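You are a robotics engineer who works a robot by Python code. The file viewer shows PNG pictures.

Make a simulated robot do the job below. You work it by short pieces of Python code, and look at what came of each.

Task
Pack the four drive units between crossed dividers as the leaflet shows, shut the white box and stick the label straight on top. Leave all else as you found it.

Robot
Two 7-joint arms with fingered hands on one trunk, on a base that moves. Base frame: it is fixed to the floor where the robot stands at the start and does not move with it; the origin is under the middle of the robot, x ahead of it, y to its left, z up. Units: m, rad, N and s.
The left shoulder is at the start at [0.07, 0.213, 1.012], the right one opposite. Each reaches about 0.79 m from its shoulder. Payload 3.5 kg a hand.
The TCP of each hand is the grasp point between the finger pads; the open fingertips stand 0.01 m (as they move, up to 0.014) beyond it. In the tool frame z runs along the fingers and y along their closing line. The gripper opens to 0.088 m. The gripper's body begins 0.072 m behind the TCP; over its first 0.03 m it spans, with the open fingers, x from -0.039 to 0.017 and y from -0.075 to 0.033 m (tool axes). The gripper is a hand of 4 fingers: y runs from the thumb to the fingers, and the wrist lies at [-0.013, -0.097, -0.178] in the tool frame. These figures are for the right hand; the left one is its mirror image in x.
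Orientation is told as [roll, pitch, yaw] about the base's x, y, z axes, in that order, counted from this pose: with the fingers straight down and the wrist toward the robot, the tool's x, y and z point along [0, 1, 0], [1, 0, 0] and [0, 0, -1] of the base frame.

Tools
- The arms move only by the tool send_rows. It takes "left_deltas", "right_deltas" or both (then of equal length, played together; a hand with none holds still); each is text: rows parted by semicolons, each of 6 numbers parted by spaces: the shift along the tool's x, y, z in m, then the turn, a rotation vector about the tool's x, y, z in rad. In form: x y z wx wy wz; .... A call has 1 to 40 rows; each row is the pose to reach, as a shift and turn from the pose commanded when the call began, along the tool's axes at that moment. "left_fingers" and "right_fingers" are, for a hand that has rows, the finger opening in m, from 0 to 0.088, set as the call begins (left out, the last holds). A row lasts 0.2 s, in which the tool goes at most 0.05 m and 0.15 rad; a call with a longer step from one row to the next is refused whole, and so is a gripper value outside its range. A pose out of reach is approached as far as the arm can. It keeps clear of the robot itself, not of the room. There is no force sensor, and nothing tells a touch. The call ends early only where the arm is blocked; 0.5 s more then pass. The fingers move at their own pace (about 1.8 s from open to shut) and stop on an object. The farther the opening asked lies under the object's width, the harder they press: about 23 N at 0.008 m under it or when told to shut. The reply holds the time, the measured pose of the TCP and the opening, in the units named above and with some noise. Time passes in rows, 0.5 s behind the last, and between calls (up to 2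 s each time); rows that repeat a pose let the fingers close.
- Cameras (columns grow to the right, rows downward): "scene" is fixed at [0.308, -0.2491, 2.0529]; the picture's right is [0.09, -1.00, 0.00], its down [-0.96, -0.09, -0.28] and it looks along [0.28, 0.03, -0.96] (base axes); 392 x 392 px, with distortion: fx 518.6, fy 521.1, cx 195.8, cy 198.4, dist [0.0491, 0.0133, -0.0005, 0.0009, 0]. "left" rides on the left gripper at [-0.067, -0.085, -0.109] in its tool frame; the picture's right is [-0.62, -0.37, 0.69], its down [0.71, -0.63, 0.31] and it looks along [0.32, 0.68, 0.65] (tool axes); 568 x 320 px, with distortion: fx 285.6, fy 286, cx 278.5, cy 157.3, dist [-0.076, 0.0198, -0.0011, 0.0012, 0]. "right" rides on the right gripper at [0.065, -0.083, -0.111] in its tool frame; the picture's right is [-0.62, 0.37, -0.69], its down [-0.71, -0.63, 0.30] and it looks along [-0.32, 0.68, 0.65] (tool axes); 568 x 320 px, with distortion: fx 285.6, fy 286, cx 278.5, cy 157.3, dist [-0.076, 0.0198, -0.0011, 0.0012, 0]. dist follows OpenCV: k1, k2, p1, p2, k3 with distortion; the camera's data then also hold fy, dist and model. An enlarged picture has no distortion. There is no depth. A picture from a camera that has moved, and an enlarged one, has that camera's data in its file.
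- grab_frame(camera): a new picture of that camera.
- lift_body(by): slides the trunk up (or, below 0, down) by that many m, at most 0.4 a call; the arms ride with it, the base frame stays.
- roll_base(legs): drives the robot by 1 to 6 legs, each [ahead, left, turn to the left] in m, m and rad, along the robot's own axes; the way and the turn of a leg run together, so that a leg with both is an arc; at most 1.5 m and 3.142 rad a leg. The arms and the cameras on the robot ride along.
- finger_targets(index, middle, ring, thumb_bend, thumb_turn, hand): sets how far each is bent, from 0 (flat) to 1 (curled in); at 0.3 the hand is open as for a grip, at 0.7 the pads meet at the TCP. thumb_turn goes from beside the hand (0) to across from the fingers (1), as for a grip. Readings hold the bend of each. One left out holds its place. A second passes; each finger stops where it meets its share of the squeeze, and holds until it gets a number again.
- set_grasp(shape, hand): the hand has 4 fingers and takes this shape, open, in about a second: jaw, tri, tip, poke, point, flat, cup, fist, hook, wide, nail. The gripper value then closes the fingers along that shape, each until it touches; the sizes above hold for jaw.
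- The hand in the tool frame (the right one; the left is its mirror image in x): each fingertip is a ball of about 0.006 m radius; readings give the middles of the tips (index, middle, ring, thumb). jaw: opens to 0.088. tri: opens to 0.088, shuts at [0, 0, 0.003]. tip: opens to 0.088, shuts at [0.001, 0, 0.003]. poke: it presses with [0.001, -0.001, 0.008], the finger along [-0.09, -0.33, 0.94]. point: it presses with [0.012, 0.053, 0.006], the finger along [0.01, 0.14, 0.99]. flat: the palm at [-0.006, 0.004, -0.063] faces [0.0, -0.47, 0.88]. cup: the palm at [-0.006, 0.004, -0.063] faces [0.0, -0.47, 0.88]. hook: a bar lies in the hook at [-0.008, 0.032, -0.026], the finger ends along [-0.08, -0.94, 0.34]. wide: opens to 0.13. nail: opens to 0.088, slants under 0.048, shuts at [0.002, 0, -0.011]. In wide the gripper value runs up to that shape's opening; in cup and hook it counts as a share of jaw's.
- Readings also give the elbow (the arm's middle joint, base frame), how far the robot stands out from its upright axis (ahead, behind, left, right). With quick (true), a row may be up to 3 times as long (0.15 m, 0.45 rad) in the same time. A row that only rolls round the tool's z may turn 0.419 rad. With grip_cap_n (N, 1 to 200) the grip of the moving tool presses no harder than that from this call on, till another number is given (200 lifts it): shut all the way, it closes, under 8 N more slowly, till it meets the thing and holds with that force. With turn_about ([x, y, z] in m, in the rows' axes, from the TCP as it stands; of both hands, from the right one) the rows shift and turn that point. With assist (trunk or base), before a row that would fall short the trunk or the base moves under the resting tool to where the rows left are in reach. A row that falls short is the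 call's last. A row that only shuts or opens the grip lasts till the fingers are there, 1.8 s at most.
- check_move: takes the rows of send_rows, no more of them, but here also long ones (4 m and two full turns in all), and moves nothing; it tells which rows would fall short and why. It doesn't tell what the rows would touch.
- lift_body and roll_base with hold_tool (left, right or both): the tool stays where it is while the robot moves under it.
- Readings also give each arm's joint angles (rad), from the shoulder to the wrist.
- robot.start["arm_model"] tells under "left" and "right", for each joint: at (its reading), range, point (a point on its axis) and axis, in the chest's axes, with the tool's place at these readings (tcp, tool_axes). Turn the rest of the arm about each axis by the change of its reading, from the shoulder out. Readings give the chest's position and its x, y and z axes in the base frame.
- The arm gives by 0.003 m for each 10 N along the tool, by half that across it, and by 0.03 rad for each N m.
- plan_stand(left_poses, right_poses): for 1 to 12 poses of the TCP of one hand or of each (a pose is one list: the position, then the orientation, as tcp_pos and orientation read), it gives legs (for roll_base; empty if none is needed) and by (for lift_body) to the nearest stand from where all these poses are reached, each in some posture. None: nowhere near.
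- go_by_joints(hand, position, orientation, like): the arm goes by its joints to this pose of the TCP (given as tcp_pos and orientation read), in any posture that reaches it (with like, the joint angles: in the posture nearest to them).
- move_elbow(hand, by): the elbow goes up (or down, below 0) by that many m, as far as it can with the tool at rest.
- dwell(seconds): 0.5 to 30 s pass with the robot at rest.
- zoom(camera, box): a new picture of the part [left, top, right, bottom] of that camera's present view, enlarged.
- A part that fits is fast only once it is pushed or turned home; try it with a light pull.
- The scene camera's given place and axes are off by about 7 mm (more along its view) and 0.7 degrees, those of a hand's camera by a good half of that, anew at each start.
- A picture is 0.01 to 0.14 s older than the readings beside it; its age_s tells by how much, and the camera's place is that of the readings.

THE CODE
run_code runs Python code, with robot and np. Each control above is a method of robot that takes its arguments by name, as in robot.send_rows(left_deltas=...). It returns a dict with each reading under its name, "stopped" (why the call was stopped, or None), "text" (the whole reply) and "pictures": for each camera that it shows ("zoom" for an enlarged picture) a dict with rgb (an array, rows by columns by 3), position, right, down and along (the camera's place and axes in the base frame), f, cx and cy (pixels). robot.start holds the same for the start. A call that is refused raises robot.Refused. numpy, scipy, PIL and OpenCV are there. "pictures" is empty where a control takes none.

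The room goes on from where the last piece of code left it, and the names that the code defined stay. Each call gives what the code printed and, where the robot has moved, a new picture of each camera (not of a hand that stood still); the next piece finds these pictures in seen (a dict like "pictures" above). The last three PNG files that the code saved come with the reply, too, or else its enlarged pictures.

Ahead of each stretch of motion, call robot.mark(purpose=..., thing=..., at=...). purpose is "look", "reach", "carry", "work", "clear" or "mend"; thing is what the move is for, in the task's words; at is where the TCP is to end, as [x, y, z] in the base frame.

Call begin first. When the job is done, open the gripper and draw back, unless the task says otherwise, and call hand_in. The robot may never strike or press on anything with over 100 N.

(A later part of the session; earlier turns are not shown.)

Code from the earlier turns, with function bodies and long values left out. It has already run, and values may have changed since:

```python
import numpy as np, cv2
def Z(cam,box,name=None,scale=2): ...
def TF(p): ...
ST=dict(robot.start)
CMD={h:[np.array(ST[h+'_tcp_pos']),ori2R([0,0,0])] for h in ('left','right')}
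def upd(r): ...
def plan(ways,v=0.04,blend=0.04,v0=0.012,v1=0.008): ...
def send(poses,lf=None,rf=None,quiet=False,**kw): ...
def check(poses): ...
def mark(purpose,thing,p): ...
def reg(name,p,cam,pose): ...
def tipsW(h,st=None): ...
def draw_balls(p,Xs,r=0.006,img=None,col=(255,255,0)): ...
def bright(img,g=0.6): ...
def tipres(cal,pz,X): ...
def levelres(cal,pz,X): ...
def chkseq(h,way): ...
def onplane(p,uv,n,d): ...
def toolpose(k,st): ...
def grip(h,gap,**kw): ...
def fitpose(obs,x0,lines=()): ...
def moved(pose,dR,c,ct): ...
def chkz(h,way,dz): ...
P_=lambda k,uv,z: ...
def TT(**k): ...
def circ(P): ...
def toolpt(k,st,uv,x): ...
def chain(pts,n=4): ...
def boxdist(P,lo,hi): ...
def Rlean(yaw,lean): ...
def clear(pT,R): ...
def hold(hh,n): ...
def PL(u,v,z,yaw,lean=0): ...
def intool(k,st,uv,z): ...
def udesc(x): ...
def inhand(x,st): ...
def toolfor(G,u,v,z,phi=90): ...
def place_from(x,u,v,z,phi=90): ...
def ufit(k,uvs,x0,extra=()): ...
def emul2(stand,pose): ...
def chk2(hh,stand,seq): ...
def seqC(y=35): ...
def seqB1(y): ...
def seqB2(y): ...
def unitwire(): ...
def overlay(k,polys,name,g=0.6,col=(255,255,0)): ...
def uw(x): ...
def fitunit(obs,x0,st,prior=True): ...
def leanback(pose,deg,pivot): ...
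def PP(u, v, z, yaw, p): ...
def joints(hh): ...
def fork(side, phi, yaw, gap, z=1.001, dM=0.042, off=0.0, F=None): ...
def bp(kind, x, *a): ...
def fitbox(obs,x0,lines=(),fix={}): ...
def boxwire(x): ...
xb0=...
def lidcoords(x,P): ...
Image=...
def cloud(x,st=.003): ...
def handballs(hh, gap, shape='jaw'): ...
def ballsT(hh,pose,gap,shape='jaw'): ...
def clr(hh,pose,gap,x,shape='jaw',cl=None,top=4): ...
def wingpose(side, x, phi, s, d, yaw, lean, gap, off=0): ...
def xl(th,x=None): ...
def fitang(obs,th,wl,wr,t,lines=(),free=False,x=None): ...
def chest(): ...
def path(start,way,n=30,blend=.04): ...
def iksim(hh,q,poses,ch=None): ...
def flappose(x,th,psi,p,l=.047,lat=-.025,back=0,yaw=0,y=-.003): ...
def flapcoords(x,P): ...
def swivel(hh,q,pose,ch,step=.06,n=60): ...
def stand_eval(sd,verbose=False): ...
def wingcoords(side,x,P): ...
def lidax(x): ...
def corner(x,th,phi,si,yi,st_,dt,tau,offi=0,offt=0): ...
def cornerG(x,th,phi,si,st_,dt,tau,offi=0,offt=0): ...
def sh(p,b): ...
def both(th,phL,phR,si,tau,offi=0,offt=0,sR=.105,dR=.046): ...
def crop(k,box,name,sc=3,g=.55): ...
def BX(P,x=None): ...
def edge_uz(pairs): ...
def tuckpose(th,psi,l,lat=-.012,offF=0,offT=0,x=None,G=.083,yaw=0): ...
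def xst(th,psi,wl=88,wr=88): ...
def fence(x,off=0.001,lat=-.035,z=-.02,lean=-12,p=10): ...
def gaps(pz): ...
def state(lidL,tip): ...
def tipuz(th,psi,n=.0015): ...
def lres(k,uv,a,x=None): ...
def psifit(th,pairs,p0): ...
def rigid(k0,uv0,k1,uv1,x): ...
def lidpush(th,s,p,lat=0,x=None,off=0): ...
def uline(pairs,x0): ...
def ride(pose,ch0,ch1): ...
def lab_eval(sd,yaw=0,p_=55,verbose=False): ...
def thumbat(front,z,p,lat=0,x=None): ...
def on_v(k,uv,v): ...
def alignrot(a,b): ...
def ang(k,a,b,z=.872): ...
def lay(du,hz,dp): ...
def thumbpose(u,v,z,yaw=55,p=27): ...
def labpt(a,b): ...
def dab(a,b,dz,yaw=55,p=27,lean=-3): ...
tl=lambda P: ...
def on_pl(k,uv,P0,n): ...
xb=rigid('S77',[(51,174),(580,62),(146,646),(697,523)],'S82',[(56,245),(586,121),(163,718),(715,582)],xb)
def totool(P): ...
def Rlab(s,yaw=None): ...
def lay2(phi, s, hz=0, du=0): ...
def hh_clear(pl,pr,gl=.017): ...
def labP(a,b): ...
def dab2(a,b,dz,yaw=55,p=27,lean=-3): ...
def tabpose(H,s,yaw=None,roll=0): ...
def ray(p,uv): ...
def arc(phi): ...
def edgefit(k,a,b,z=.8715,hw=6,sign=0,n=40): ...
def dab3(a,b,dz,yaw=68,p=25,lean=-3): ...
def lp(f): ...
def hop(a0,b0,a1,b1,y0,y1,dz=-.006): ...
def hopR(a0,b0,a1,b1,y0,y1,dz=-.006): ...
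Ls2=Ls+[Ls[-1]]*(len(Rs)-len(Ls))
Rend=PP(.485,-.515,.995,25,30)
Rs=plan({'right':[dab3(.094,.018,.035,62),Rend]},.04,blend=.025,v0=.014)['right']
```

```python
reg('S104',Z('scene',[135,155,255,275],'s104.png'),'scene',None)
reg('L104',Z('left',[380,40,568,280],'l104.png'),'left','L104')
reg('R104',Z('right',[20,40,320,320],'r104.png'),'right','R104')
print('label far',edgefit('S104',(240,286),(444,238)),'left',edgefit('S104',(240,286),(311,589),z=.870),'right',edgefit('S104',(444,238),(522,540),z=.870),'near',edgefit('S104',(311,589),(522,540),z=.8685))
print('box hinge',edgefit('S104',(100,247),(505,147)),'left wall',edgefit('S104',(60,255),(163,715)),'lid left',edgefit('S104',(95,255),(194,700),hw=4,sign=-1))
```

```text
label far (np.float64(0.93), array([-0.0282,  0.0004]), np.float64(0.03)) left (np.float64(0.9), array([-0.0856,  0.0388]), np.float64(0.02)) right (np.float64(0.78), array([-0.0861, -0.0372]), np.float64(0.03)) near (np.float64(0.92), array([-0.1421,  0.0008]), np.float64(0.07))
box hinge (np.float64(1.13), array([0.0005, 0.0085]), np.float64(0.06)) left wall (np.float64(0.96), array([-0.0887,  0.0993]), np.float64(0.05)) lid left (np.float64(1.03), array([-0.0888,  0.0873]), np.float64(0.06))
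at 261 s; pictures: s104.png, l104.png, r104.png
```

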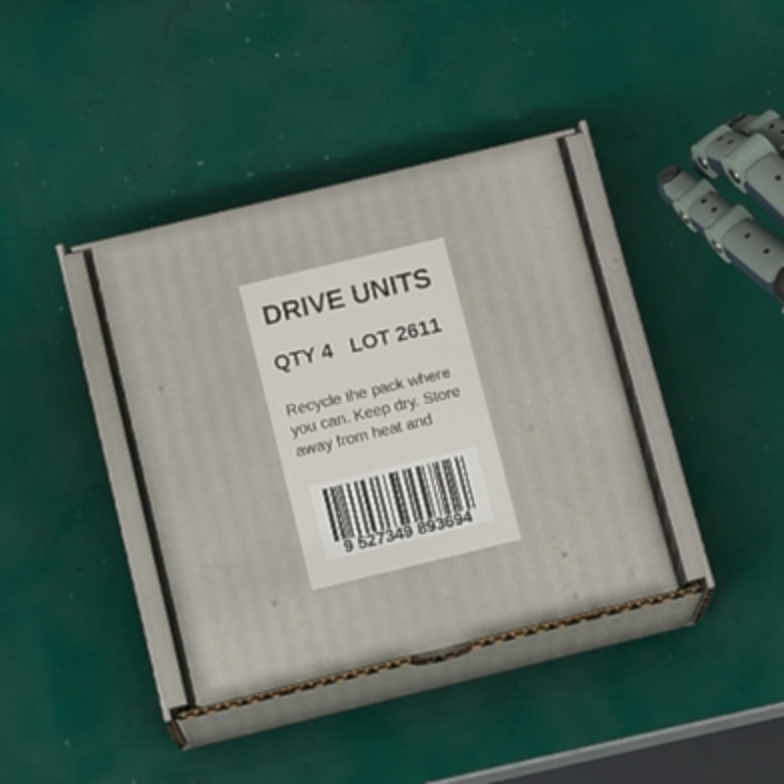

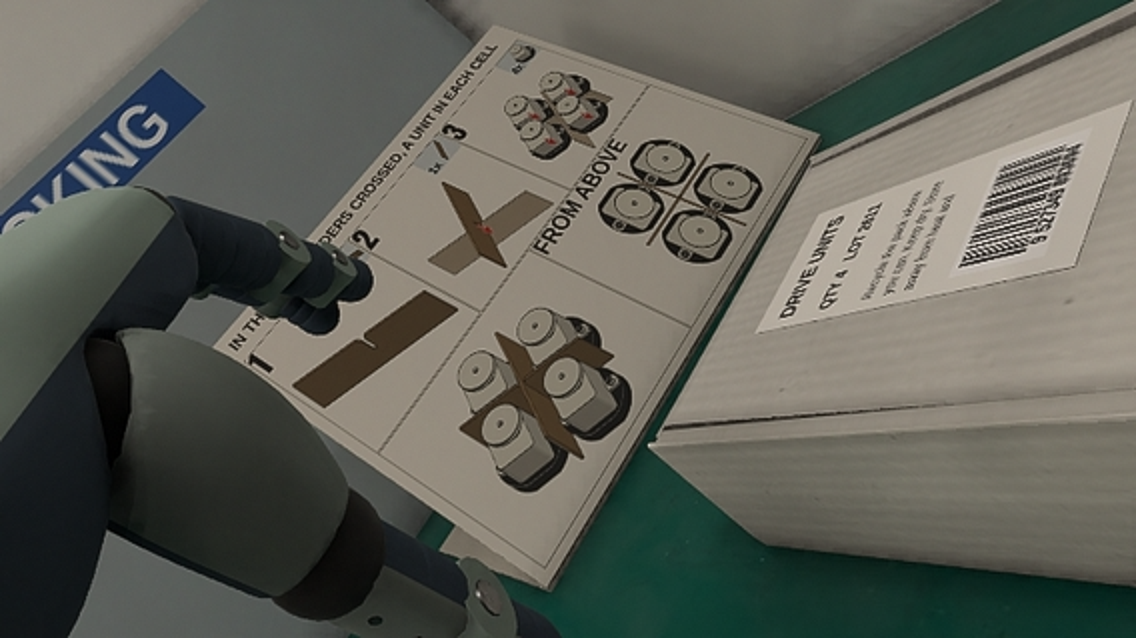

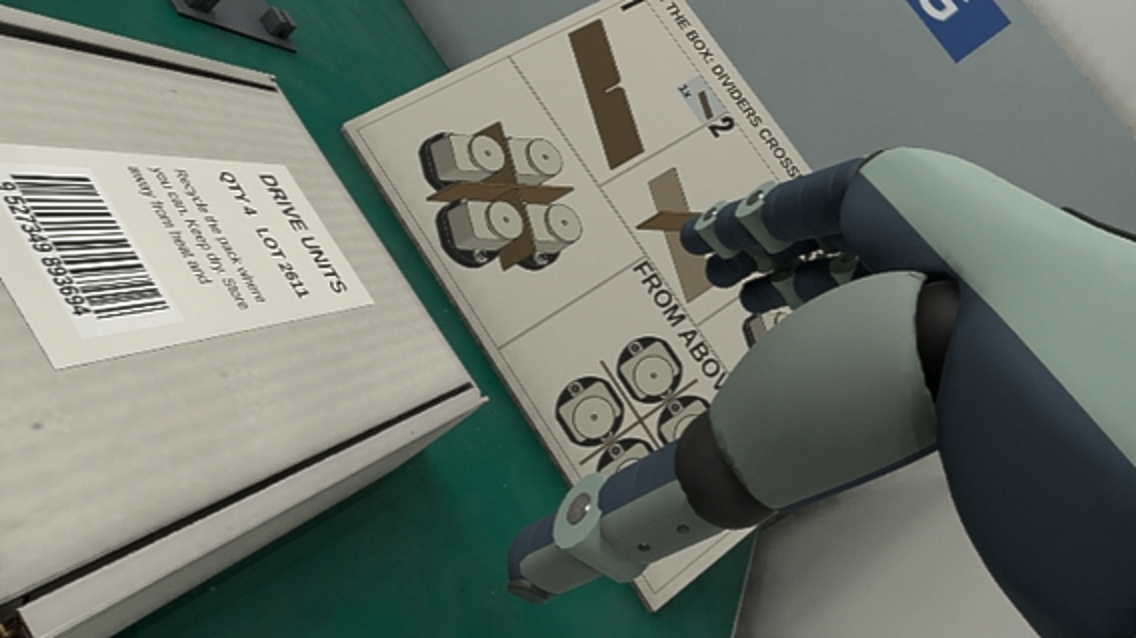

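```python
upd(robot.dwell(seconds=3))
a=robot.start['pictures']['scene']['rgb']; b=robot.grab_frame(camera='scene')['pictures']['scene']['rgb']
Image.fromarray(np.hstack([a,b])).resize((1568,784),Image.BICUBIC).save('cmp.png')
reg('L105',Z('left',[430,75,568,185],'l105.png'),'left','L104')
reg('R105',Z('right',[0,90,160,215],'r105.png'),'right','R104')
reg('S105',Z('scene',[135,155,255,275]),'scene',None)
print('label',edgefit('S105',(240,286),(444,238)),edgefit('S105',(311,589),(522,540),z=.8685),'wall',edgefit('S105',(60,255),(163,715)))
cen=lambda x: bp('b',x,-.087,0,0); print('box moved',np.linalg.norm(cen(xb)-cen(xb0)).round(4),ST['left_finger_gap'],ST['right_finger_gap'])
```

```text
label (np.float64(0.93), array([-0.0282,  0.0004]), np.float64(0.03)) (np.float64(0.92), array([-0.1421,  0.0008]), np.float64(0.06)) wall (np.float64(0.96), array([-0.0887,  0.0993]), np.float64(0.05))
box moved 0.0422 0.0824 0.0877
at 264 s; pictures: scene, cmp.png, l105.png, r105.png
```

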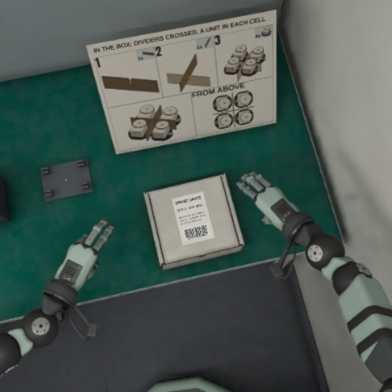

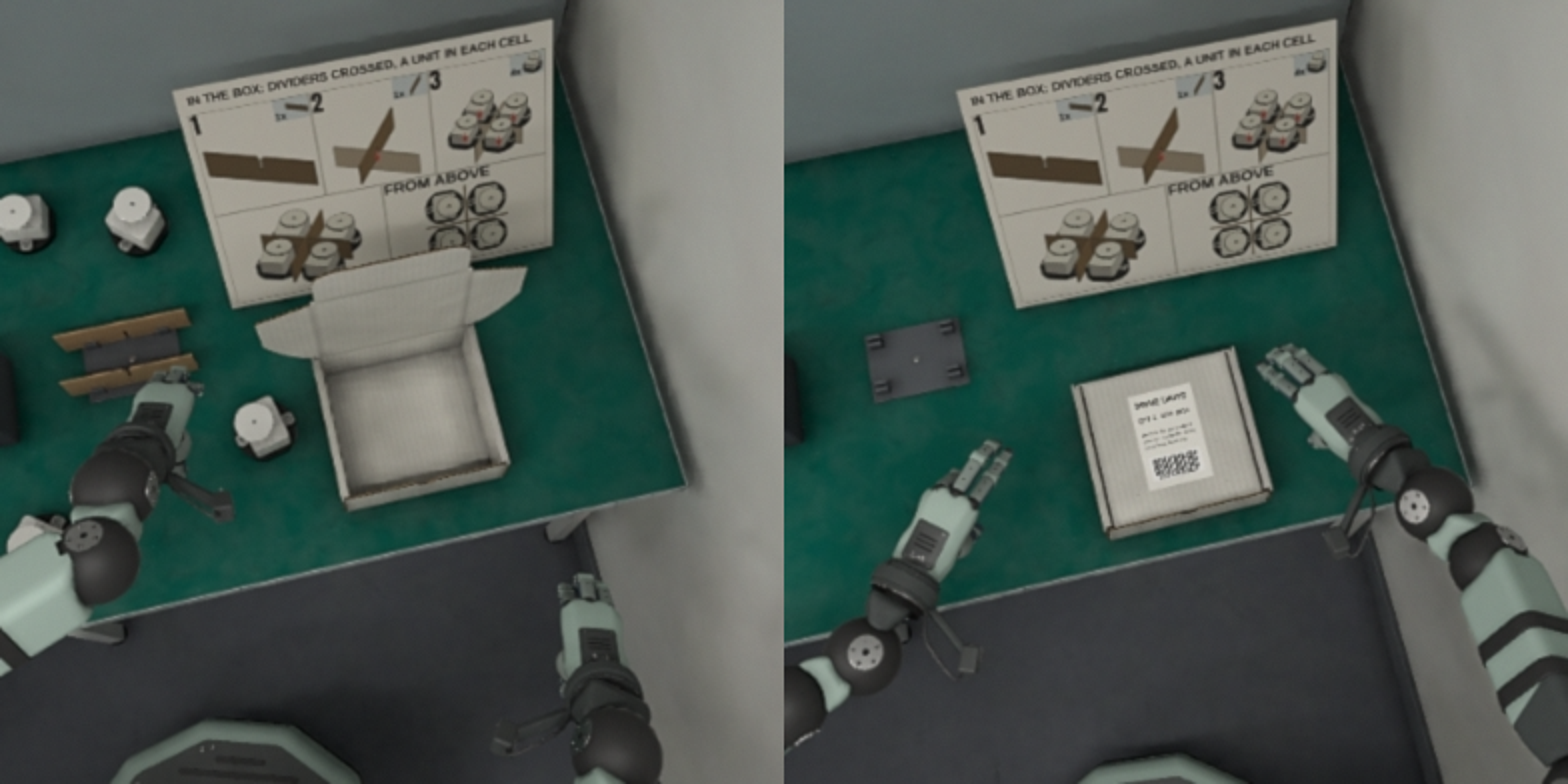

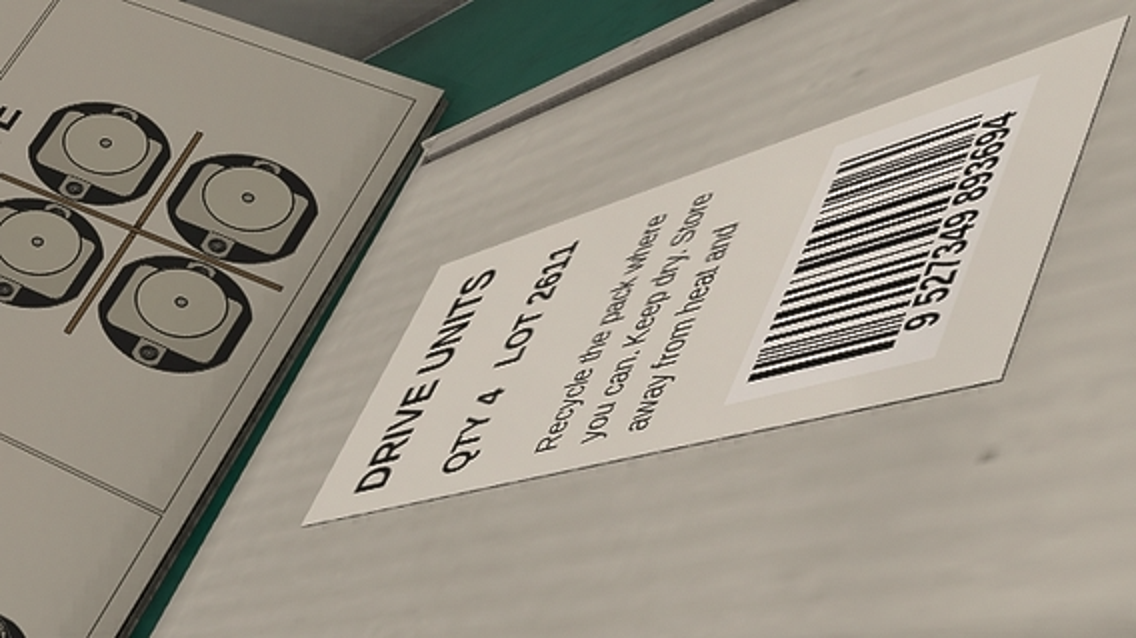

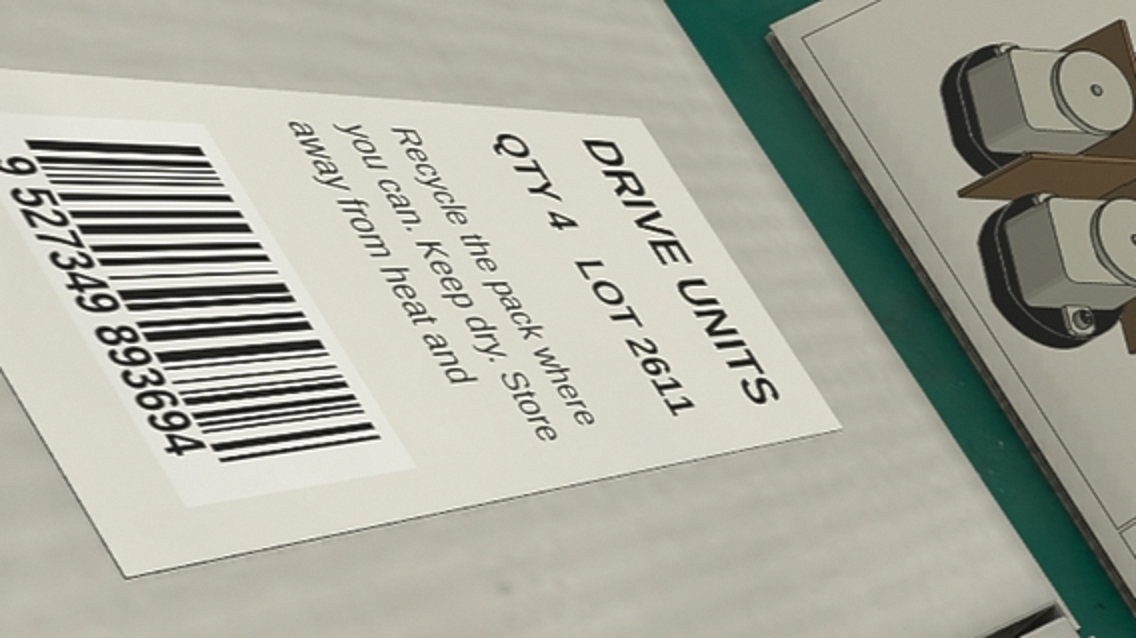

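Request:
hand_in()

```text
Handed in.
```

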